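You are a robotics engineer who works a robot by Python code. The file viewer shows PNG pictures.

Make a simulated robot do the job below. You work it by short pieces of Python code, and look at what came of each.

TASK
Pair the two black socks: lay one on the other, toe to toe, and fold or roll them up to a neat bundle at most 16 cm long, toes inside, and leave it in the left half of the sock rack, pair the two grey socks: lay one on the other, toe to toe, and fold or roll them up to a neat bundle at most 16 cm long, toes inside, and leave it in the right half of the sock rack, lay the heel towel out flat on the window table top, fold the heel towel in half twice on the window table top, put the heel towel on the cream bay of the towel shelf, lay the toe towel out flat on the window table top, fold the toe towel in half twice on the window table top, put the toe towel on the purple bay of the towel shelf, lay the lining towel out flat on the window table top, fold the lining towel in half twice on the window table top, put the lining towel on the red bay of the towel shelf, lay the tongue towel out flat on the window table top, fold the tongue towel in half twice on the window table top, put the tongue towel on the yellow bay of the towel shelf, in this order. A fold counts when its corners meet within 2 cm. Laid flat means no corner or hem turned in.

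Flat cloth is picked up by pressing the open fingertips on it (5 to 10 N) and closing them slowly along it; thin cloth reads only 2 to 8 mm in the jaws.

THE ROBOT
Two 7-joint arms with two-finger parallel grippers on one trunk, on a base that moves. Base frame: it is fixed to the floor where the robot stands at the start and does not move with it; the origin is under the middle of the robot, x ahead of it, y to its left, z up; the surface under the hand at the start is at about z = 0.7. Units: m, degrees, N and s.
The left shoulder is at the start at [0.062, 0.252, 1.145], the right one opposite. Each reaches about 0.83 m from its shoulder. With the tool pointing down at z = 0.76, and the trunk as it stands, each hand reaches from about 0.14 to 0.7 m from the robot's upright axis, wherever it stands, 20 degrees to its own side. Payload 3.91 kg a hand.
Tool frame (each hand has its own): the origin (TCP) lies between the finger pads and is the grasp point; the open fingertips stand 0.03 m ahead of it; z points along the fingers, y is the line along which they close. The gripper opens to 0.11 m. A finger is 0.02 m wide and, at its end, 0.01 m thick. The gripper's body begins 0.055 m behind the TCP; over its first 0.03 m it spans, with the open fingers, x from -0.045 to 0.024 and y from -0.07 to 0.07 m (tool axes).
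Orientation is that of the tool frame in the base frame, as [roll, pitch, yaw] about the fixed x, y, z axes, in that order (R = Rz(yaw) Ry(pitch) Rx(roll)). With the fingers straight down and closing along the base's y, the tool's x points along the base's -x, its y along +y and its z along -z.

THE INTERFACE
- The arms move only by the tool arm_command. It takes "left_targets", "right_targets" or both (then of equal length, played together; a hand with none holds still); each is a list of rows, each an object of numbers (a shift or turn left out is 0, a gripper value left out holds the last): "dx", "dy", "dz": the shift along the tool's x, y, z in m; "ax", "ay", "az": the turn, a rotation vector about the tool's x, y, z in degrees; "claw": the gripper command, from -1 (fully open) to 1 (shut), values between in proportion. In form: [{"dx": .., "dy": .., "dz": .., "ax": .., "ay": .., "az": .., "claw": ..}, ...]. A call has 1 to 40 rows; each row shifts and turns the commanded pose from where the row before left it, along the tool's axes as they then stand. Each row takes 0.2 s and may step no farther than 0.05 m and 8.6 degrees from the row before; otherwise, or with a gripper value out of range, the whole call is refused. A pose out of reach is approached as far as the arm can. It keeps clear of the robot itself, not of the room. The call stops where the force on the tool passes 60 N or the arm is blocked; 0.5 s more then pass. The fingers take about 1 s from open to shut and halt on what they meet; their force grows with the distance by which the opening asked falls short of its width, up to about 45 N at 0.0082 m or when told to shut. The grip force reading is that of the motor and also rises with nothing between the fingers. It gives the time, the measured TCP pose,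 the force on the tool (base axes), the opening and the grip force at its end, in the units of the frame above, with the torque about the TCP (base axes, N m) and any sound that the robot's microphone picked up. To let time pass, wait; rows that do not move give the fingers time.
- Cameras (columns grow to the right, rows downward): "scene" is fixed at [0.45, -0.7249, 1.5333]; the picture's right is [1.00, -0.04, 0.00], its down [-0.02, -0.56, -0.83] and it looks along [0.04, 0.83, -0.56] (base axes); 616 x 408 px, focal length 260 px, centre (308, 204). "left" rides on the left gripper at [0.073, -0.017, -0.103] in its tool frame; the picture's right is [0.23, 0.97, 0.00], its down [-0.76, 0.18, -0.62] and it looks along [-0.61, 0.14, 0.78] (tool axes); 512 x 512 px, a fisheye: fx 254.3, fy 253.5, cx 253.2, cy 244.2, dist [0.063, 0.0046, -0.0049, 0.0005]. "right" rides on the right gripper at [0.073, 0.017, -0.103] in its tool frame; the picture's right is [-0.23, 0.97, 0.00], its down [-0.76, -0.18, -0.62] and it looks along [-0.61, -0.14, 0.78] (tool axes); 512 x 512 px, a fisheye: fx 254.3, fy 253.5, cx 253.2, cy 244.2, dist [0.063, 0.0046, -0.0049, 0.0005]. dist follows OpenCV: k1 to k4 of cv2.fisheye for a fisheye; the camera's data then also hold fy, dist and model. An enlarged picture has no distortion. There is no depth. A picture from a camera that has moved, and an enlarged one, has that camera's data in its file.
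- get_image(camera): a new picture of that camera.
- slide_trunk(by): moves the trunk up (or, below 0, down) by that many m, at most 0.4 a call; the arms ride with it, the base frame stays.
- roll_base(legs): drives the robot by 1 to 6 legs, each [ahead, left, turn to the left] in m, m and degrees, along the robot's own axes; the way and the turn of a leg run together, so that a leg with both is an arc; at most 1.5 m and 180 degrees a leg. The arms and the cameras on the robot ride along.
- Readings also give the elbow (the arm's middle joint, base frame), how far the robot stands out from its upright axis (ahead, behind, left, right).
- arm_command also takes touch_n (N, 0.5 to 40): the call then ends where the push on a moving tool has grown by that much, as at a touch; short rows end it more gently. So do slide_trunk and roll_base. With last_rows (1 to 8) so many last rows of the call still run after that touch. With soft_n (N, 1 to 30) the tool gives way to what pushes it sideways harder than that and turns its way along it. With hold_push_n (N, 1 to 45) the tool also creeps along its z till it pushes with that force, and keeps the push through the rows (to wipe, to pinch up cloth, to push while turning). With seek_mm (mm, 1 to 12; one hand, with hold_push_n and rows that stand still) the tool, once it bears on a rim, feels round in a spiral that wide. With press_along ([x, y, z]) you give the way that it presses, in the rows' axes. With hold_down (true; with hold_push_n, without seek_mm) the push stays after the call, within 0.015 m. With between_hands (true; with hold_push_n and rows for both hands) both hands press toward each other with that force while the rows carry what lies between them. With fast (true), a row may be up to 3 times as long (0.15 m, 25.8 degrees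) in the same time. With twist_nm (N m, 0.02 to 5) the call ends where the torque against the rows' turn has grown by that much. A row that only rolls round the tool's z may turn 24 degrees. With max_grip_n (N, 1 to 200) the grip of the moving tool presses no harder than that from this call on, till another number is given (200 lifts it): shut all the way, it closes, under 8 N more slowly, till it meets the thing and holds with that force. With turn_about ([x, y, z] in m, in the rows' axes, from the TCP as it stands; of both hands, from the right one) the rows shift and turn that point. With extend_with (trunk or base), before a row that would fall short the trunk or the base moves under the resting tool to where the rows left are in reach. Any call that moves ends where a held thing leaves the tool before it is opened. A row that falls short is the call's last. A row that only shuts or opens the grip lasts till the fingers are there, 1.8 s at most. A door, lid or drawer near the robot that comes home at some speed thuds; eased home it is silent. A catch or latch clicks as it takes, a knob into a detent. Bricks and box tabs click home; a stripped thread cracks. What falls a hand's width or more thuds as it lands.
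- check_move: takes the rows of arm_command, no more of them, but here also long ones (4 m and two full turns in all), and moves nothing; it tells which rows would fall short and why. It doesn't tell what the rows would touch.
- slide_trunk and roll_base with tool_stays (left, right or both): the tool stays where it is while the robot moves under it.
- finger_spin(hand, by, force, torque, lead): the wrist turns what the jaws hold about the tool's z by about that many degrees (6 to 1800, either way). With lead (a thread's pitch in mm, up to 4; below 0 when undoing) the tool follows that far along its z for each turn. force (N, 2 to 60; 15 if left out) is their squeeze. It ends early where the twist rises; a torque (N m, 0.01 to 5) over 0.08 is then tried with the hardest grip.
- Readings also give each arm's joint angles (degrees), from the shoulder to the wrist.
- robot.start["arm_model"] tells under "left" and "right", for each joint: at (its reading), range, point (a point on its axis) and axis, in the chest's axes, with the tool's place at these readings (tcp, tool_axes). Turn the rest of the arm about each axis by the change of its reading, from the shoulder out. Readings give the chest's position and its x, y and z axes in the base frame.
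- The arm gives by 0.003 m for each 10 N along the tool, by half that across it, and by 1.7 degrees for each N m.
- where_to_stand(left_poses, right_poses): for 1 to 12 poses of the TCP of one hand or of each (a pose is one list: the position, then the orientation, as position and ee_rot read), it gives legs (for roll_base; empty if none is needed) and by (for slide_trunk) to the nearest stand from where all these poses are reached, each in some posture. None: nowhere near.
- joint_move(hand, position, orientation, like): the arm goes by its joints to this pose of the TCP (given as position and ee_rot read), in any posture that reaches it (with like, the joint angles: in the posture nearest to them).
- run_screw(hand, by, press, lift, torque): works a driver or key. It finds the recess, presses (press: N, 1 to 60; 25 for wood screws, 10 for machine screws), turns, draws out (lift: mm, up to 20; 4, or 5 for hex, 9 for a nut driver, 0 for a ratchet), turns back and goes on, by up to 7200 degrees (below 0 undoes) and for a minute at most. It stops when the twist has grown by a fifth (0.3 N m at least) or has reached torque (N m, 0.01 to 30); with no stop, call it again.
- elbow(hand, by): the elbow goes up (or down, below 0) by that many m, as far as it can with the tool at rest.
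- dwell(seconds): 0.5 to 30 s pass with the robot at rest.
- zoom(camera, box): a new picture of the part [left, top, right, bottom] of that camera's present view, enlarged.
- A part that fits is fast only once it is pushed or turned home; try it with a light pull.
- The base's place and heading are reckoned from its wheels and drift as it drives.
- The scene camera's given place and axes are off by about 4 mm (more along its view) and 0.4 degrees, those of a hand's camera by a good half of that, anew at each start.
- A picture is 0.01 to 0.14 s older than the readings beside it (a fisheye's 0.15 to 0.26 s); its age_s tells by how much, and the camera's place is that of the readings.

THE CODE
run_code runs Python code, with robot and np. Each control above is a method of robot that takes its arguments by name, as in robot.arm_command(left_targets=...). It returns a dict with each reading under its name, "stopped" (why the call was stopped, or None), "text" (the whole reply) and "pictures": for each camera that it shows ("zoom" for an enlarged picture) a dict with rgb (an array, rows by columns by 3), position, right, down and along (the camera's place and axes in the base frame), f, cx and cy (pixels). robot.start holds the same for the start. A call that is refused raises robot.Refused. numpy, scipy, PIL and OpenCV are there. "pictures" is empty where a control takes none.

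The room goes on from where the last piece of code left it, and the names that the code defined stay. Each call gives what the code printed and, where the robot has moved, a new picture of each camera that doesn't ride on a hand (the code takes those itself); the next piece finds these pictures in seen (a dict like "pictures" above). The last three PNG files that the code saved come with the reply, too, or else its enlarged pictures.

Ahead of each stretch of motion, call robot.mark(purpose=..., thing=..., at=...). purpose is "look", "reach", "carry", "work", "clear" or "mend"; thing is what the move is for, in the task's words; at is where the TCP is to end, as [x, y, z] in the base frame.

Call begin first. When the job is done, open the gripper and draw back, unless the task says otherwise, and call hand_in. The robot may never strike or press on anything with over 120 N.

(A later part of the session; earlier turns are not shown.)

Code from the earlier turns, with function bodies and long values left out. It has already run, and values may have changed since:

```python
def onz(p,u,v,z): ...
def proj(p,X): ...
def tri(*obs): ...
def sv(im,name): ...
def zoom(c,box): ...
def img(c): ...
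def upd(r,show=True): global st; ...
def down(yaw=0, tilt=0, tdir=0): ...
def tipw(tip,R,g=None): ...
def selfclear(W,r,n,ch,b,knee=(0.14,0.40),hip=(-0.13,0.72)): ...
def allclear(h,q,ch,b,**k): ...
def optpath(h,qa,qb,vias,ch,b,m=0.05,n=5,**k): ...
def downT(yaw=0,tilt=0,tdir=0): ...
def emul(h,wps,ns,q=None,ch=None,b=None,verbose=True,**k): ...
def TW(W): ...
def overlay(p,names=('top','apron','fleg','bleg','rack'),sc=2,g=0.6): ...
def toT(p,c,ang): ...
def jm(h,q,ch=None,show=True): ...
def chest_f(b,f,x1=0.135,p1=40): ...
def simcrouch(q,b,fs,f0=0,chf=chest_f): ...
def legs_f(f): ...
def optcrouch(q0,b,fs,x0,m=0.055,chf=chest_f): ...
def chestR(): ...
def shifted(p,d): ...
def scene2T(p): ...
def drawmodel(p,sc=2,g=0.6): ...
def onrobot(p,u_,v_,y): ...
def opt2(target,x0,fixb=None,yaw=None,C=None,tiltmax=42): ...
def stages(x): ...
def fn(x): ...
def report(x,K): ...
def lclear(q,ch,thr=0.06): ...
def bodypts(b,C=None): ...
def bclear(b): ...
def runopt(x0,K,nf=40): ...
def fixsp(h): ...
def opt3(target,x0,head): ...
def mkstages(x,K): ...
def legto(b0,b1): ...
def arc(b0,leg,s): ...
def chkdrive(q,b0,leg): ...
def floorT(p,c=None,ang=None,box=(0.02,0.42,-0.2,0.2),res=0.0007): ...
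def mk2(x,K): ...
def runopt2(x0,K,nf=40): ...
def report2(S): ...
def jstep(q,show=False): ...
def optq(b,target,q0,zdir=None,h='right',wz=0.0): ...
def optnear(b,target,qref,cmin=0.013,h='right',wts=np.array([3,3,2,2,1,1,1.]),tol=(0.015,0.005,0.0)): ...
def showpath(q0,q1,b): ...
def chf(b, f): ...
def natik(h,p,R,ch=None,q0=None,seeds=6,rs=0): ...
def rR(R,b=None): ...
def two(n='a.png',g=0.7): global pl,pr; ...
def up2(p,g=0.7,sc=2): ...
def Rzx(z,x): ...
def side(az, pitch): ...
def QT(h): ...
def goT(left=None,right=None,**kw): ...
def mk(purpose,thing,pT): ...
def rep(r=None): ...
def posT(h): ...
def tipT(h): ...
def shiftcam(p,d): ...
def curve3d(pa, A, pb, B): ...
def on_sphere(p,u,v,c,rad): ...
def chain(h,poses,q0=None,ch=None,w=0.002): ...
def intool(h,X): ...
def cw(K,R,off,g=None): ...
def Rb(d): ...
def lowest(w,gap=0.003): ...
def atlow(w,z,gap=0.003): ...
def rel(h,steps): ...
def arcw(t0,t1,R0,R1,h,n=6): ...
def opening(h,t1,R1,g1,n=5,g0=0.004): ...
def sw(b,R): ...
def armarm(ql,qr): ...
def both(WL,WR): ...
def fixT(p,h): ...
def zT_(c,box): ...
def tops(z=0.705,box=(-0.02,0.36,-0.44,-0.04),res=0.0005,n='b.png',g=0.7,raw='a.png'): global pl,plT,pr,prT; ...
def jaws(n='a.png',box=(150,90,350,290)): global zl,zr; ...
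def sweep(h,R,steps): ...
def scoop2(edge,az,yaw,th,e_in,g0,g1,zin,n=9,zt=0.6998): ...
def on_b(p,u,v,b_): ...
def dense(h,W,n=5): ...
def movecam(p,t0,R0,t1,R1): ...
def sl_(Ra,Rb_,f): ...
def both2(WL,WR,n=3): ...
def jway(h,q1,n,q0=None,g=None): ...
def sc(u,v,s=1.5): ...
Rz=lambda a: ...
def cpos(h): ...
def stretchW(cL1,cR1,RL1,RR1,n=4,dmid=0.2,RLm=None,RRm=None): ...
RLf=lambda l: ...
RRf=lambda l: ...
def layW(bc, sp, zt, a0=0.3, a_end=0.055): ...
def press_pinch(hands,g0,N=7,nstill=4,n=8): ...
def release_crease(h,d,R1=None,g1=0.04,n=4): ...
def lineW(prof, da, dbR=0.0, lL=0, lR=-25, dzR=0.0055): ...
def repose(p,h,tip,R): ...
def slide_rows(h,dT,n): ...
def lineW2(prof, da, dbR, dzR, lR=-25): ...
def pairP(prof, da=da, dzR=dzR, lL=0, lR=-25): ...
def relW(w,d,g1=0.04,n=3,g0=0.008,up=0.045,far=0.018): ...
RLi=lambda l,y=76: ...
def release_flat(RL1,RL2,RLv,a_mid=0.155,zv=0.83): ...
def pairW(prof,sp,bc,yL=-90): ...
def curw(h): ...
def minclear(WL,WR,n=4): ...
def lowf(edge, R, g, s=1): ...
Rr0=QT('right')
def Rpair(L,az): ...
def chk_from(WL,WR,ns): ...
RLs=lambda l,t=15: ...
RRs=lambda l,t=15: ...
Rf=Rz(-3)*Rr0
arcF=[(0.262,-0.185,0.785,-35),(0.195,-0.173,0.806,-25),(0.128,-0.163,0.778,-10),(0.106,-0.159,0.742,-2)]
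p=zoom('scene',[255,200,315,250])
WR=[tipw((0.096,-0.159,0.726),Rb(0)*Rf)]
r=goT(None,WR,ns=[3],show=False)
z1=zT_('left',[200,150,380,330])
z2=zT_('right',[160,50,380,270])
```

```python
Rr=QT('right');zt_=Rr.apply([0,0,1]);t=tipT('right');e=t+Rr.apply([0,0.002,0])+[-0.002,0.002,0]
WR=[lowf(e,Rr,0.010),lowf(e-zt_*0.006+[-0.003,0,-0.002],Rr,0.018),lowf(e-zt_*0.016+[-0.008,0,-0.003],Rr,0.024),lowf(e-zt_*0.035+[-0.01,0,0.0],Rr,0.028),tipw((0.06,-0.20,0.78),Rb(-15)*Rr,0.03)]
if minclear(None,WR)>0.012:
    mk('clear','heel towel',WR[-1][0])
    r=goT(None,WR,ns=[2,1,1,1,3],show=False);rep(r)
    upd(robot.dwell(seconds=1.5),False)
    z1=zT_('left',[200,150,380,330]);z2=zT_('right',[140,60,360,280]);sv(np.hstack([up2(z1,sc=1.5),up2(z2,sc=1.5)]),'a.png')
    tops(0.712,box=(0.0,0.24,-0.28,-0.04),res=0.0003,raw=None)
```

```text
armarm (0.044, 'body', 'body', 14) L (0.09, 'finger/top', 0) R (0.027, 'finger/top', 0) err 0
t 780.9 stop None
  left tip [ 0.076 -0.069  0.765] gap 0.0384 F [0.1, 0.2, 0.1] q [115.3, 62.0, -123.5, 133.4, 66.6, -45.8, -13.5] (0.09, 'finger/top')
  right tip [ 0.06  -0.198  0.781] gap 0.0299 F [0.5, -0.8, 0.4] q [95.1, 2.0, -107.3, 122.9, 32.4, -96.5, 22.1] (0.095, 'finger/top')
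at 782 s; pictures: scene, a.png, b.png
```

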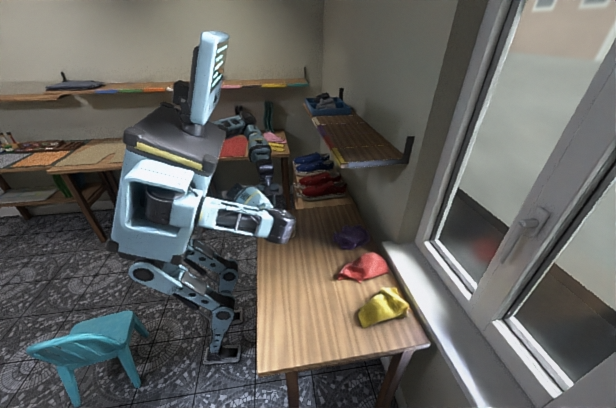

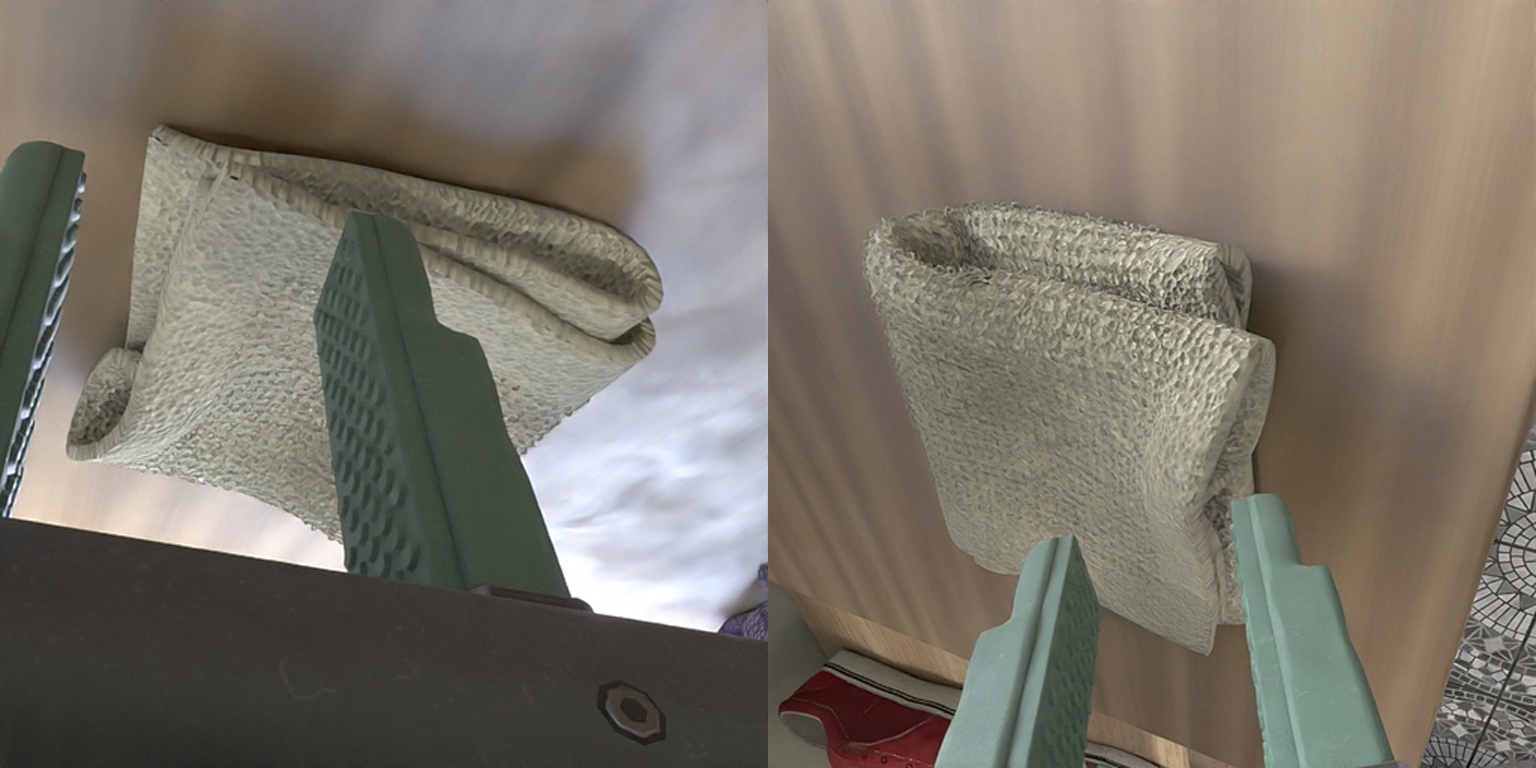

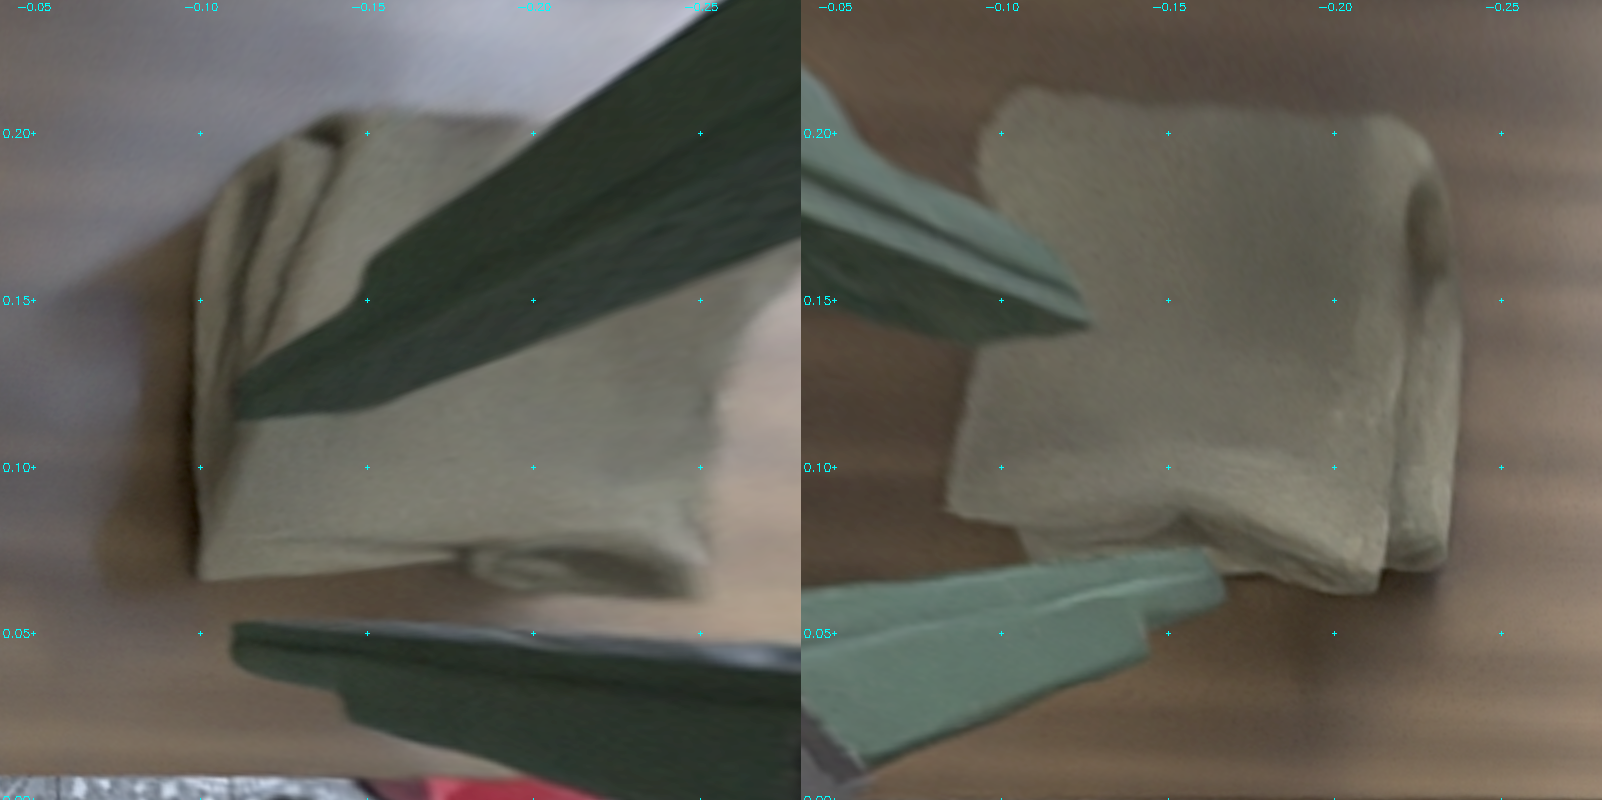

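```python
z3=zT_('left',[222,155,272,205]);z4=zT_('right',[235,205,295,265]);sv(np.hstack([up2(z3,sc=1.5),up2(z4,sc=1.5)]),'a.png')
print('4',tri((z1,228/1.5,167/1.5),(z2,(1212-768)/1.5,653/1.5)))
print('2',[onz(z1,156/1.5,132/1.5,z).round(4) for z in(0.705,0.709)])
```

```text
4 (array([ 0.0813, -0.0967,  0.721 ]), [0.0018, 0.0018])
2 [array([ 0.0686, -0.1072,  0.705 ]), array([ 0.0683, -0.1034,  0.709 ])]
at 782 s; pictures: a.png
```

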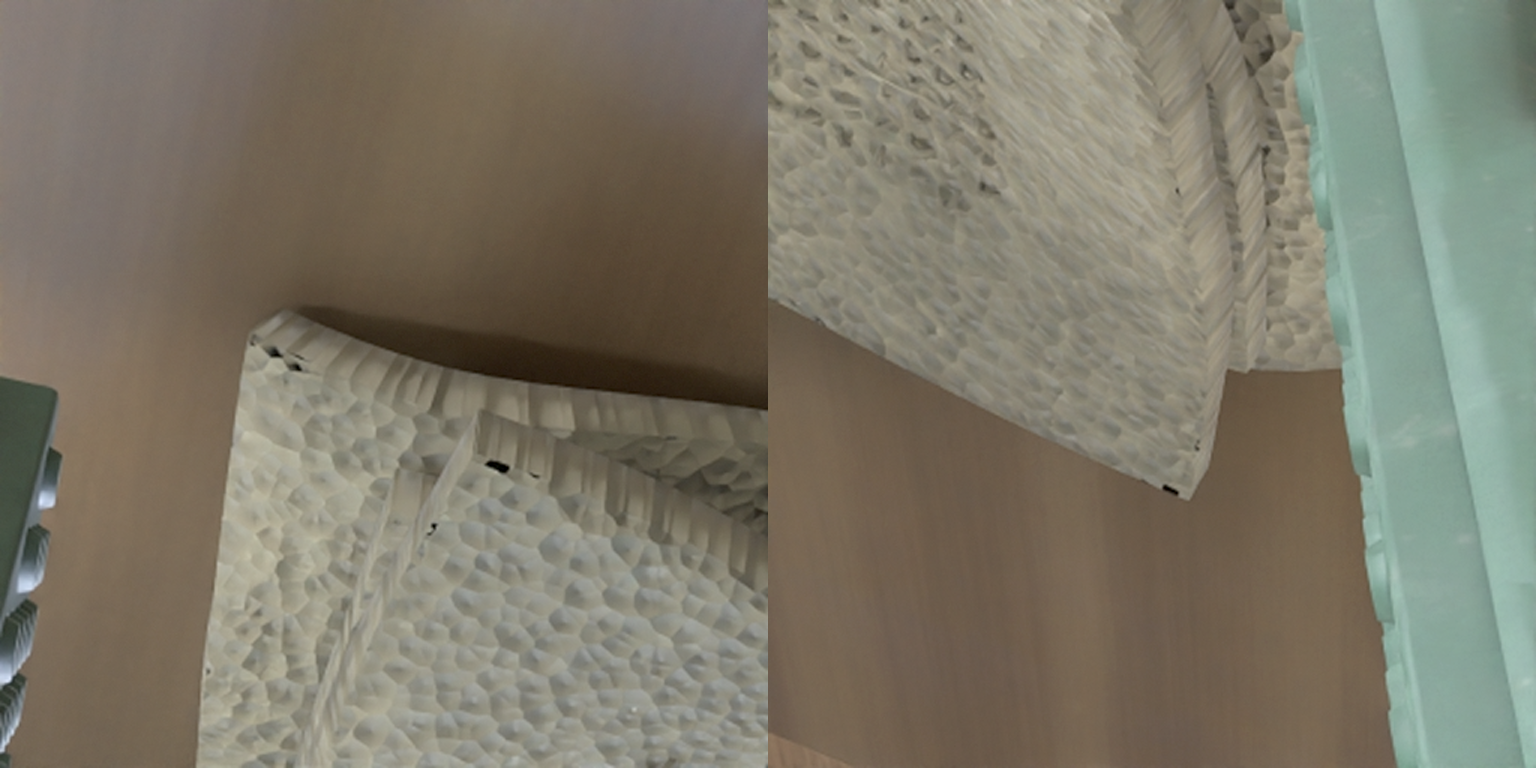

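```python
print('4',tri((z3,480/1.5,432/1.5),(z4,(1197-768)/1.5,483/1.5)))
print('3',tri((z3,402/1.5,470/1.5),(z4,(1243-768)/1.5,370/1.5)))
print('2',[onz(z3,268/1.5,326/1.5,z).round(4) for z in(0.704,0.707)])
print('edge2 from right',[onz(z4,(1335-768)/1.5,368/1.5,z).round(4) for z in(0.704,0.707)])
```

```text
4 (array([ 0.0819, -0.0967,  0.721 ]), [0.0012, 0.0012])
3 (array([ 0.0789, -0.1076,  0.7154]), [0.0006, 0.0006])
2 [array([ 0.0686, -0.1077,  0.704 ]), array([ 0.0684, -0.1048,  0.707 ])]
edge2 from right [array([ 0.0742, -0.0991,  0.704 ]), array([ 0.0729, -0.1024,  0.707 ])]
at 782 s; pictures: none, as the robot has not moved
```

```python
def farf(edge,R,g):
    # pose whose upper/far finger has its inner edge at `edge`
    y=R.apply([0,1,0]);s=1 if y[0]>0 else -1
    return tipw(np.array(edge,float)-s*y*g/2,R,g)
def sweepW(h,a0,b,zt=0.7135,Lend=42,az=0,gend=0.008):
    Rr=(lambda l,f: Rz(az*f)*Rb(l)*down(-90 if h=='left' else 90))
    pre=[farf((a0,b,zt+0.03),Rr(8,0),0.055),farf((a0,b,zt+0.006),Rr(8,0),0.055)]
    sw=[farf((a0-0.003,b,zt),Rr(8,0),0.055),farf((0.05,b,zt),Rr(9,0),0.055),farf((0.028,b,zt),Rr(25,0.5),0.055),farf((0.011,b,zt+0.001),Rr(Lend,1),0.055)]
    cl=[farf((0.011,b,zt+0.002+0.001*i),Rr(Lend,1),0.055+(gend-0.055)*(i+1)/5) for i in range(5)]
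    return pre,sw,cl
pre,sw,cl=sweepW('left',0.108,-0.145)
WRp=[tipw((0.07,-0.30,0.80),RRs(10)),tipw((0.12,-0.40,0.82),RRs(0,5))]
minclear(pre,WRp);goT(pre,WRp,ns=[4,2],check=True)
goT(pre+sw+cl,None,ns=[4,2,1,3,3,3,1,1,1,1,1],check=True)
def tb(w): 
    x=TW([w])[0];return [float(v) for v in list(x[0])+list(x[1].as_euler('xyz',degrees=True))]
Ps=[tipw((0.30,0.23,1.29),Rb(50)*down(-90)),tipw((0.47,0.23,1.27),Rb(45)*down(-90)),tipw((0.385,0.23,1.135),Rb(50)*down(-90))]
print(robot.where_to_stand(left_poses=[tb(w) for w in Ps])['text'])
```

```text
armarm (0.088, 'body', 'body', 0) L (0.042, 'finger/top', 7) R (0.102, 'finger/top', 0) err 0
[4, 3] every row is in reach
[4, 2, 1, 3, 3, 3, 1, 1, 1, 1, 1] left hand would fall short: row 5, 6, 7, 8, 9, 10, 11, 12, 13, 14, 15, 16 (row 5: the arm would meet the other arm; short by 0.01 m and 0.0 degrees; another posture of the arm reaches the last pose; with extend_with the robot looks for a place from which the rows are in reach)
legs: [[0.075, 0.075, 0.0], [0.0, 0.0, -15.0]]
by: 0.0
at 782 s; pictures: scene
```

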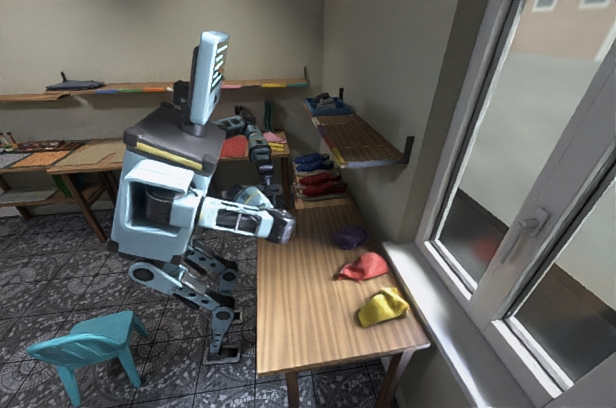

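```python
mk('reach','heel towel',pre[-1][0])
r=goT(pre,WRp,ns=[4,3],show=False);rep(r)
goT(sw+cl,None,ns=[1,3,3,3,1,1,1,1,1],check=True)
minclear(sw+cl,None)
z1=zT_('left',[150,80,370,300]);sv(up2(z1,sc=2),'a.png')
p=zoom('scene',[255,200,315,250]);sv(up2(p,0.8,2),'b.png');pS=scene2T(p)
```

```text
t 784.3 stop None
  left tip [ 0.082 -0.146  0.714] gap 0.0556 F [-0.4, 0.0, 0.0] q [106.4, 29.8, -120.2, 125.9, 51.1, -71.0, 18.5] (0.04, 'finger/top')
  right tip [ 0.122 -0.401  0.821] gap 0.0299 F [0.7, -1.3, 0.0] q [105.2, 42.7, -94.2, 125.2, 76.1, -80.0, -8.0] (0.149, 'finger/top')
[1, 3, 3, 3, 1, 1, 1, 1, 1] every row is in reach
armarm (0.167, 'fore', 'body', 0) L (0.031, 'finger/top', 9) R (0.149, 'finger/top', 0) err 0
at 784 s; pictures: scene, a.png, b.png
```

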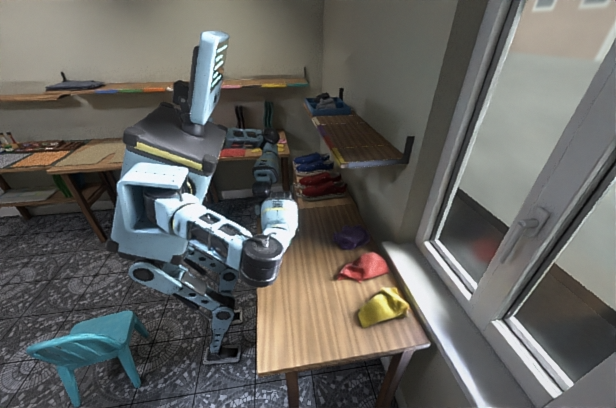

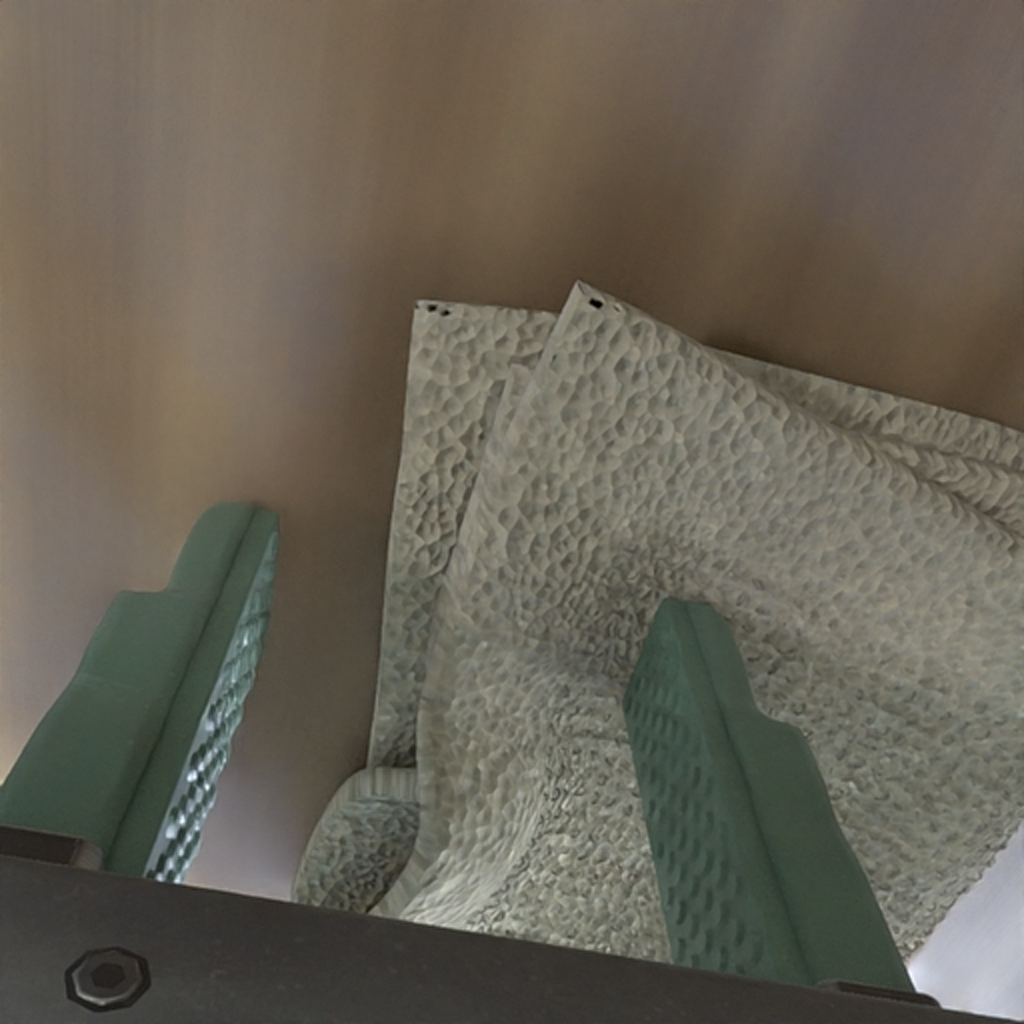

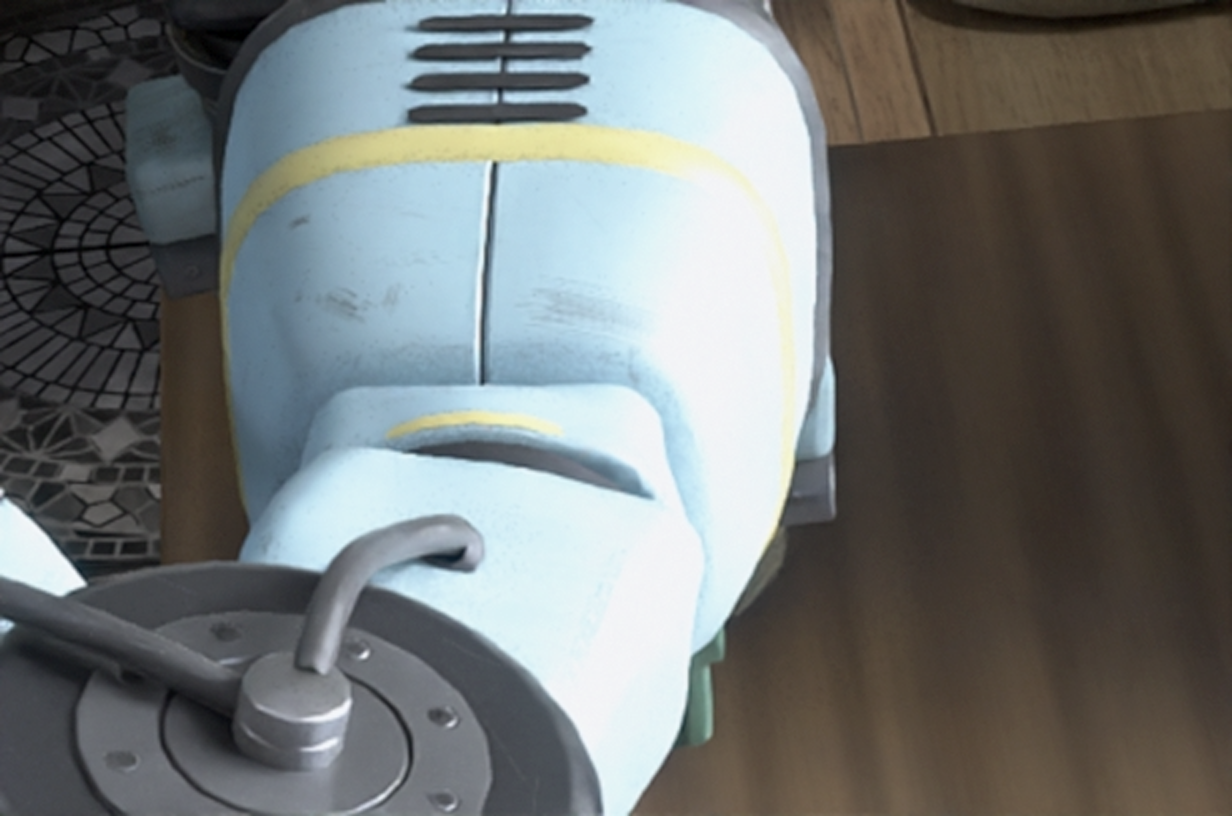

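```python
mk('reach','heel towel',sw[-1][0])
r=goT(sw,None,ns=[1,4,3,3],show=False);rep(r)
z1=zT_('left',[150,80,370,300]);sv(up2(z1,sc=2),'a.png')
pr=img('right');sv(up2(pr,sc=1.5),'b.png')
```

```text
t 787.0 stop None
  left tip [-0.012 -0.145  0.697] gap 0.0554 F [0.3, 0.4, 1.2] q [83.2, 15.5, -138.3, 134.1, -1.4, -113.6, 46.3] (0.034, 'finger/top')
  right tip [ 0.122 -0.4    0.821] gap 0.0299 F [0.2, 0.0, 0.4] q [105.1, 42.4, -94.3, 125.0, 75.9, -80.1, -7.7] (0.149, 'finger/top')
at 787 s; pictures: scene, a.png, b.png
```

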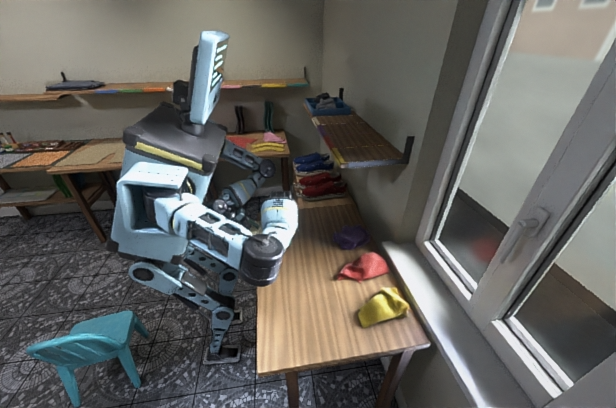

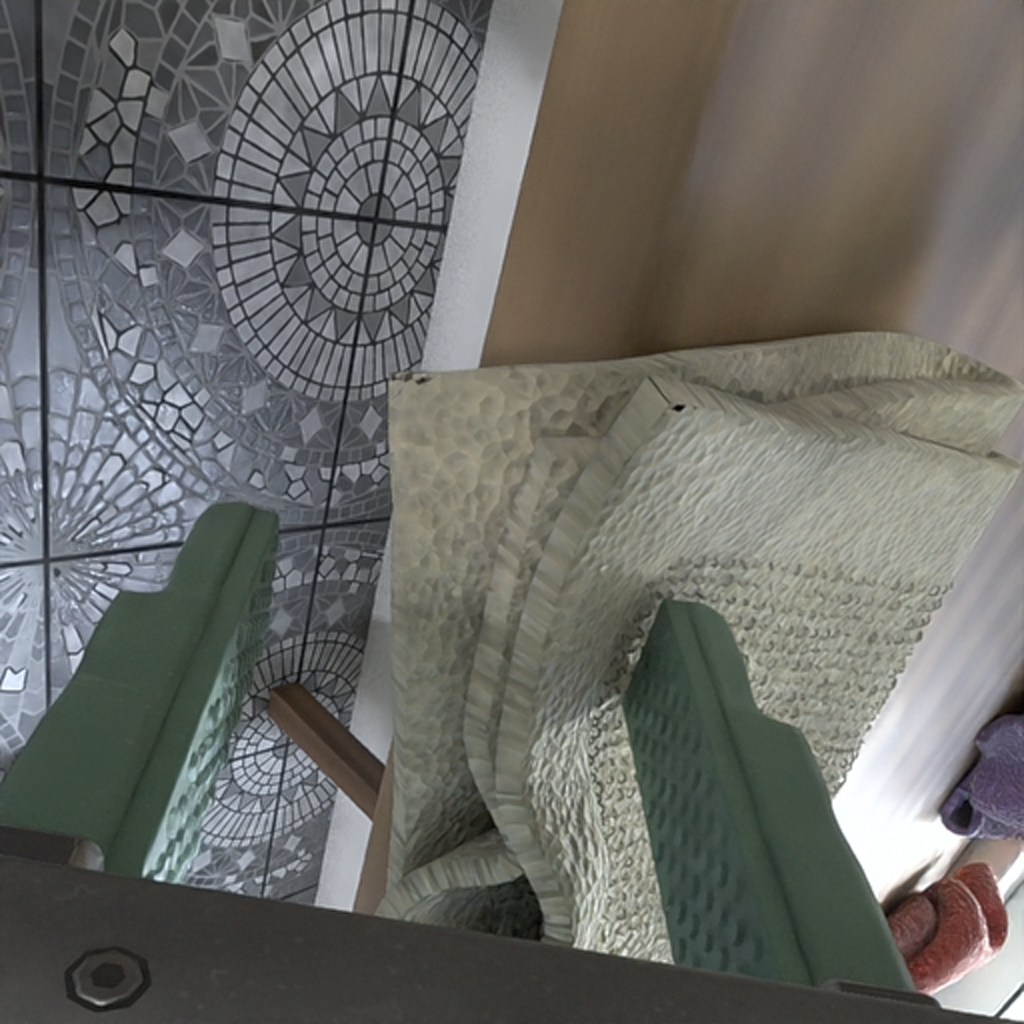

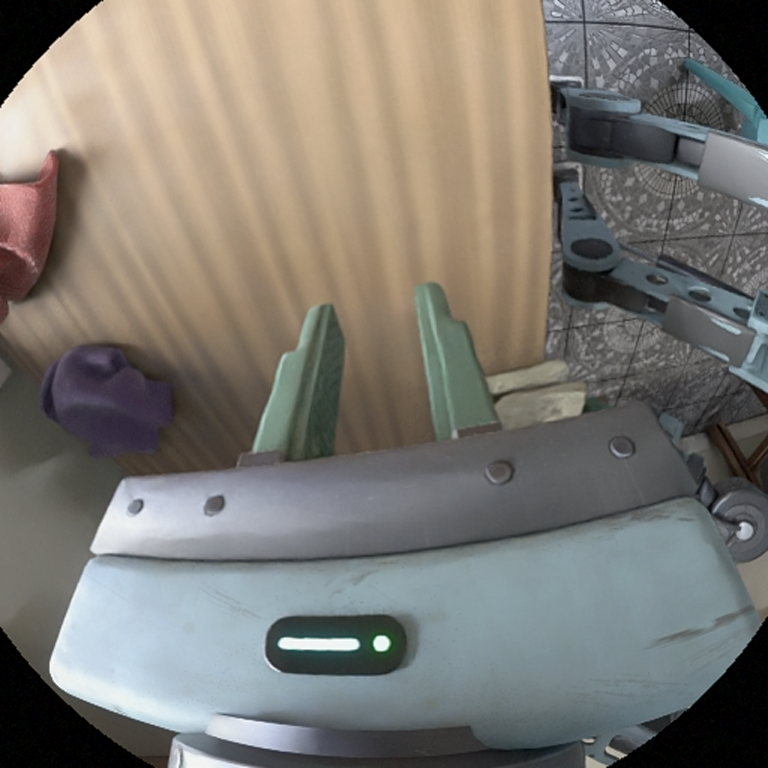

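```python
mk('reach','heel towel',cl[-1][0])
r=goT(cl+[cl[-1][:2]+(0.0,)],None,ns=[1,1,1,1,1,2],show=False);rep(r)
z1=zT_('left',[150,80,370,300]);sv(up2(z1,sc=2),'a.png')
```

```text
t 789.1 stop None
  left tip [ 0.01  -0.145  0.715] gap 0.0085 F [0.0, -0.4, 0.8] q [81.4, 22.5, -129.9, 137.0, -4.1, -112.1, 35.7] (0.034, 'finger/top')
  right tip [ 0.122 -0.4    0.82 ] gap 0.0299 F [-0.4, 1.1, 0.1] q [105.2, 42.4, -94.3, 125.1, 75.9, -80.1, -7.7] (0.148, 'finger/top')
at 789 s; pictures: scene, a.png
```

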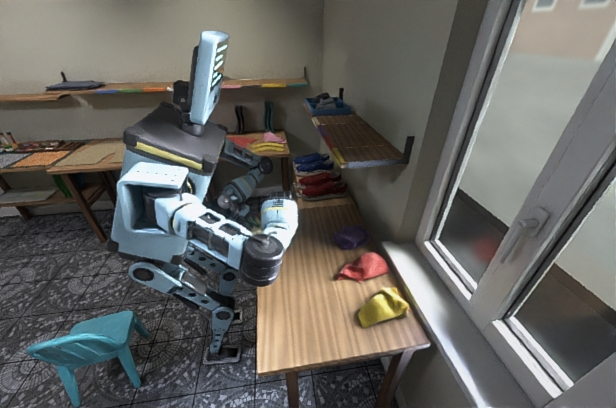

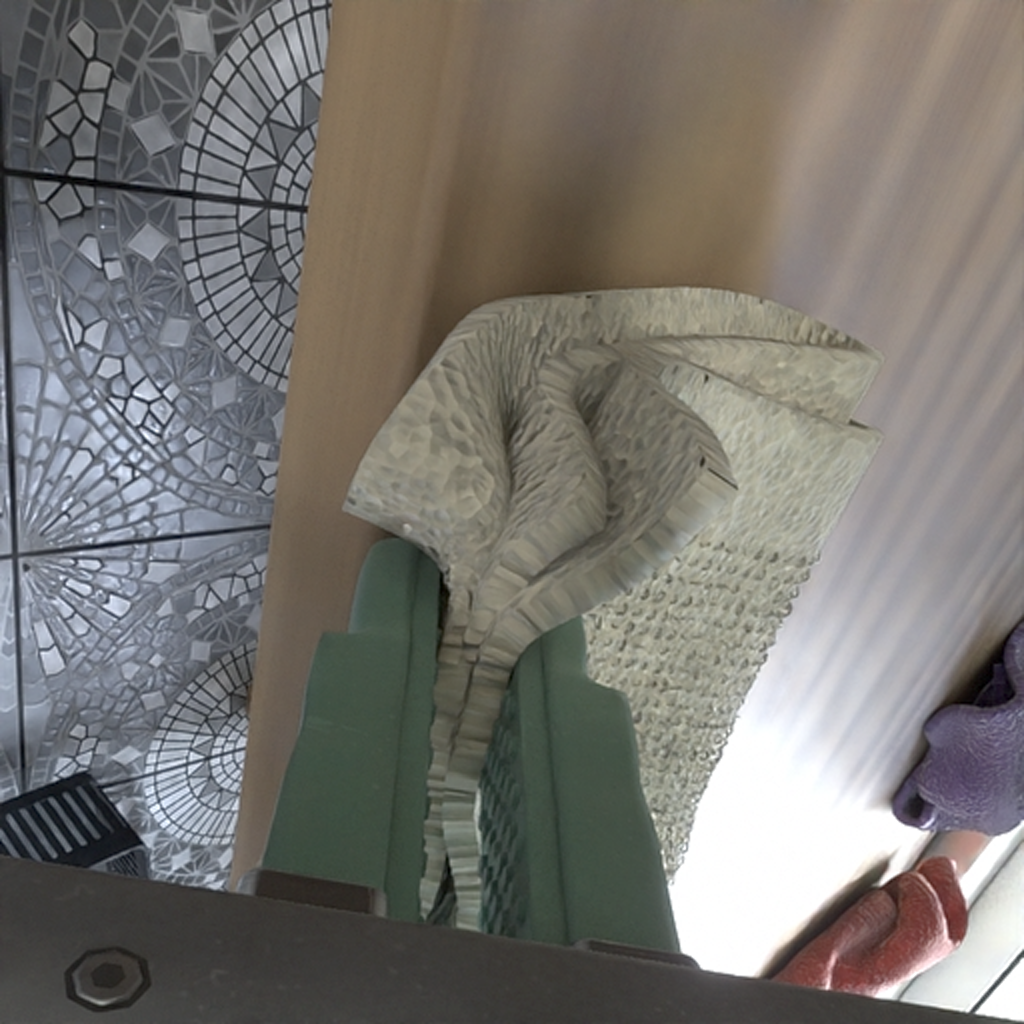

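```python
z1=zT_('left',[215,165,305,255]);z2=zT_('right',[300,200,420,320]);sv(np.hstack([up2(z1,sc=1.5),up2(z2,sc=1.5)]),'a.png')
```

```text
at 789 s; pictures: a.png
```

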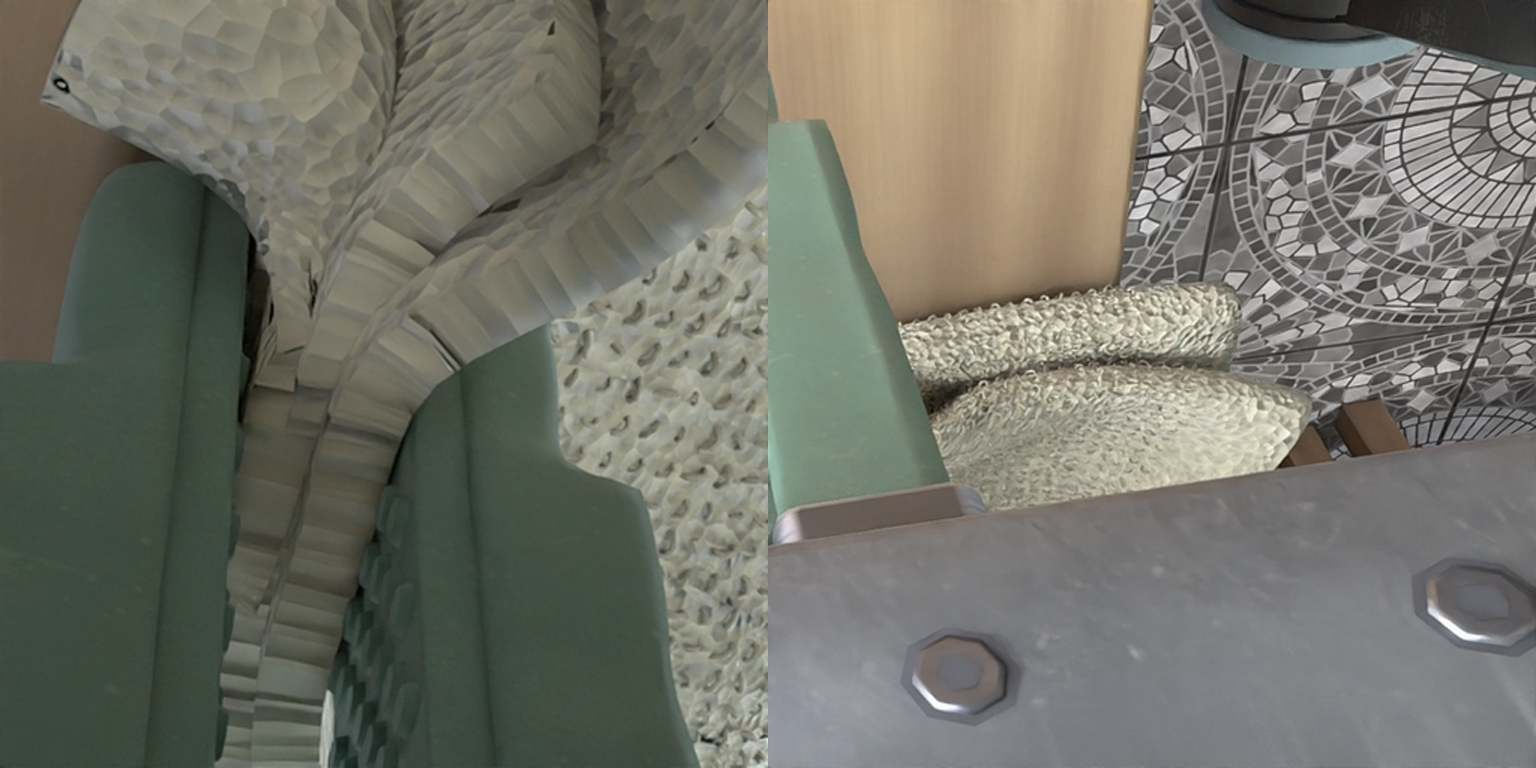

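```python
t=tipT('left')
mk('carry','heel towel',posT('left')+[0.008,0,0.025])
goT([tipw(t+[0.010,0,0.025],Rb(-3)*QT('left'))],None,ns=[3],check=True)
r=goT([tipw(t+[0.010,0,0.025],Rb(-6)*QT('left'))],None,ns=[3],show=False);rep(r)
z1=zT_('left',[150,80,370,300]);sv(up2(z1,sc=2),'a.png')
```

```text
[3] every row is in reach
t 790.1 stop None
  left tip [ 0.02  -0.145  0.741] gap 0.0087 F [-0.1, 0.1, 0.0] q [85.1, 26.0, -123.5, 142.0, 5.3, -109.1, 32.5] (0.053, 'finger/top')
  right tip [ 0.122 -0.4    0.82 ] gap 0.0299 F [0.3, 0.8, -0.3] q [105.2, 42.5, -94.3, 125.1, 75.9, -80.1, -7.7] (0.148, 'finger/top')
at 790 s; pictures: scene, a.png
```

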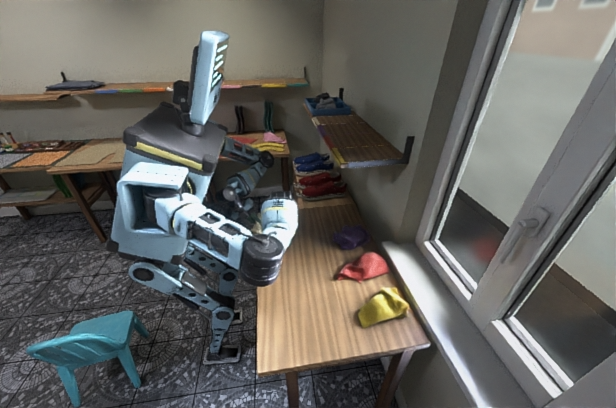

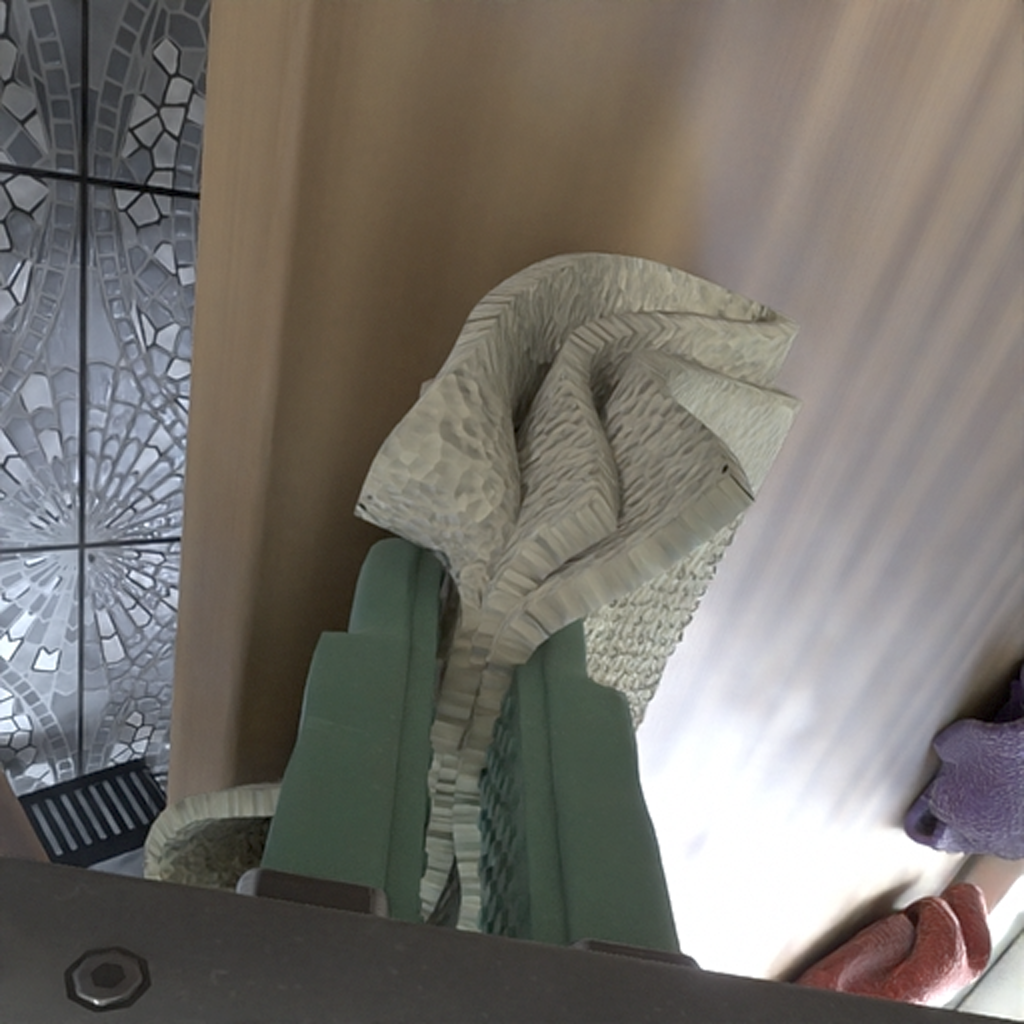

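```python
print([onz(z1,425/2,383/2,z).round(3) for z in(0.704,0.72,0.735)])
print(proj(z1,np.array([[-0.01,-0.111,0.704],[0.0,-0.12,0.704],[0.01,-0.125,0.704]]))*2)
z3=zT_('left',[215,140,275,200]);z2=zT_('right',[290,190,420,320]);sv(np.hstack([up2(z3,sc=1.5),up2(z2,sc=1.5)]),'a.png')
```

```text
[array([ 0.031, -0.125,  0.704]), array([ 0.019, -0.119,  0.72 ]), array([ 0.008, -0.113,  0.735])]
[[196.95829809 279.8968063 ]
 [258.24035888 349.69556658]
 [313.90815947 384.13574626]]
at 790 s; pictures: a.png
```

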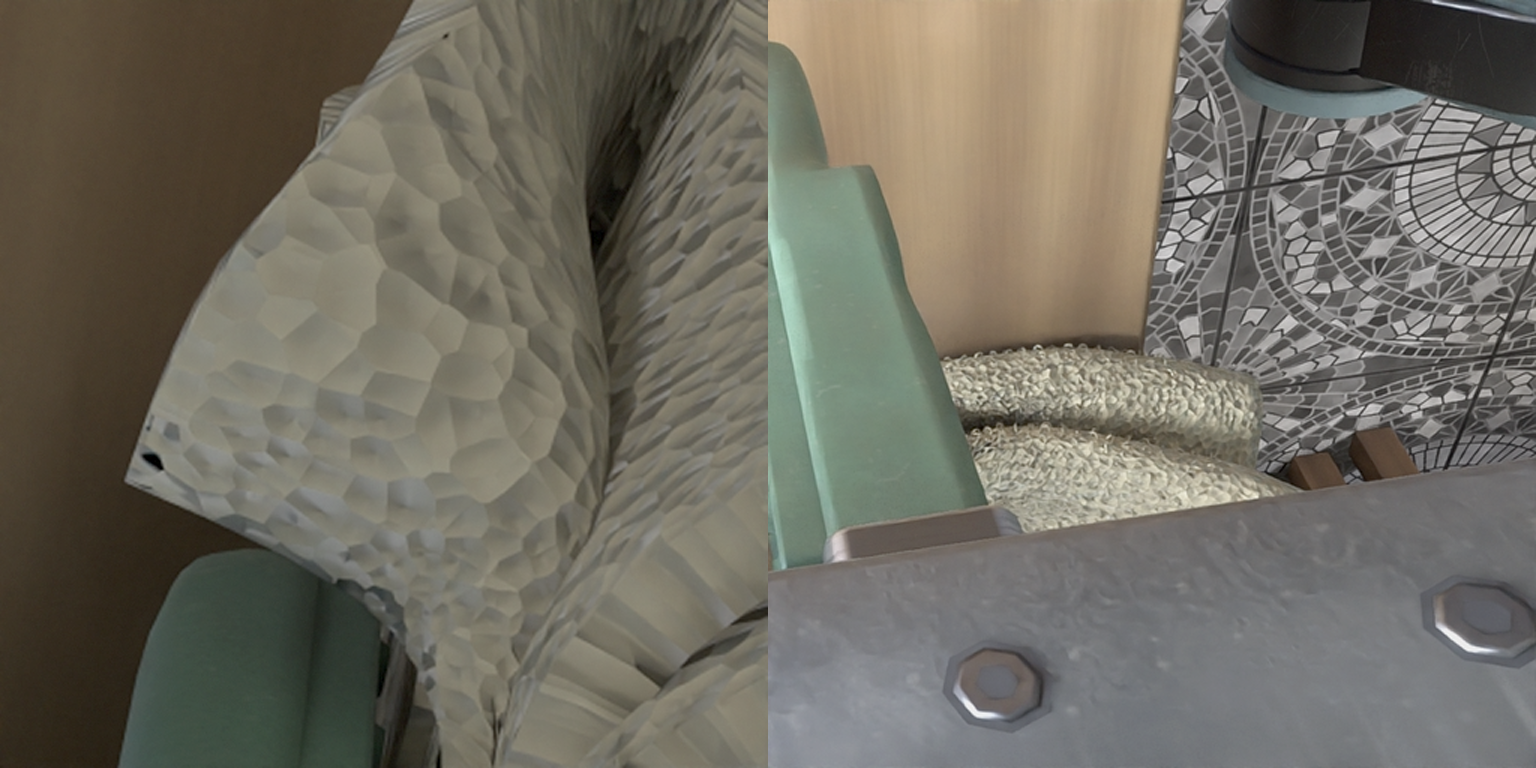

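```python
WL=[tipw((0.06,-0.14,0.79),Rb(18)*down(-85)),tipw((0.115,-0.13,0.845),Rb(5)*down(-55)),tipw((0.14,-0.12,0.87),down(-15))]
minclear(WL,None)
mk('carry','heel towel',WL[-1][0]+[0,0,0.119])
r=goT(WL,None,ns=[3,4,4],show=False);rep(r)
r=upd(robot.slide_trunk(by=0.115),False);rep(r)
pS=scene2T(img('scene'));u,v=proj(pS,tipT('left')+[0,0,-0.04]);print(u,v,pS['position'])
p=zoom('scene',[int(u-30),int(v-25),int(u+30),int(v+25)]);sv(up2(p,0.7,2),'b.png');pS=scene2T(p)
z1=zT_('left',[150,80,370,300]);sv(up2(z1,sc=2),'a.png')
```

```text
armarm (0.16, 'body', 'body', 6) L (0.066, 'finger/top', 0) R (0.148, 'finger/top', 0) err 0.096
t 793.0 stop None
  left tip [ 0.14  -0.121  0.871] gap 0.0086 F [-0.3, -0.7, -0.4] q [98.3, 39.4, -76.5, 123.4, 78.8, -99.2, 67.7] (0.147, 'fore/shelf')
  right tip [ 0.122 -0.4    0.82 ] gap 0.0299 F [-0.8, 0.3, 0.2] q [105.2, 42.4, -94.3, 125.0, 75.9, -80.1, -7.7] (0.148, 'finger/top')
t 795.1 stop None
  left tip [ 0.139 -0.12   0.983] gap 0.0086 F [0.5, 0.3, -0.4] q [71.2, 34.2, -66.4, 110.9, 71.8, -104.8, 55.9] (0.144, 'body/shelf')
  right tip [ 0.121 -0.399  0.935] gap 0.0299 F [-0.4, -0.1, 0.0] q [72.5, 38.4, -77.5, 112.4, 72.3, -89.2, -20.1] (0.168, 'body/shelf')
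282.39159254579863 181.96056982546037 [ 0.08897002 -1.17994574  1.5333    ]
at 796 s; pictures: scene, b.png, a.png
```

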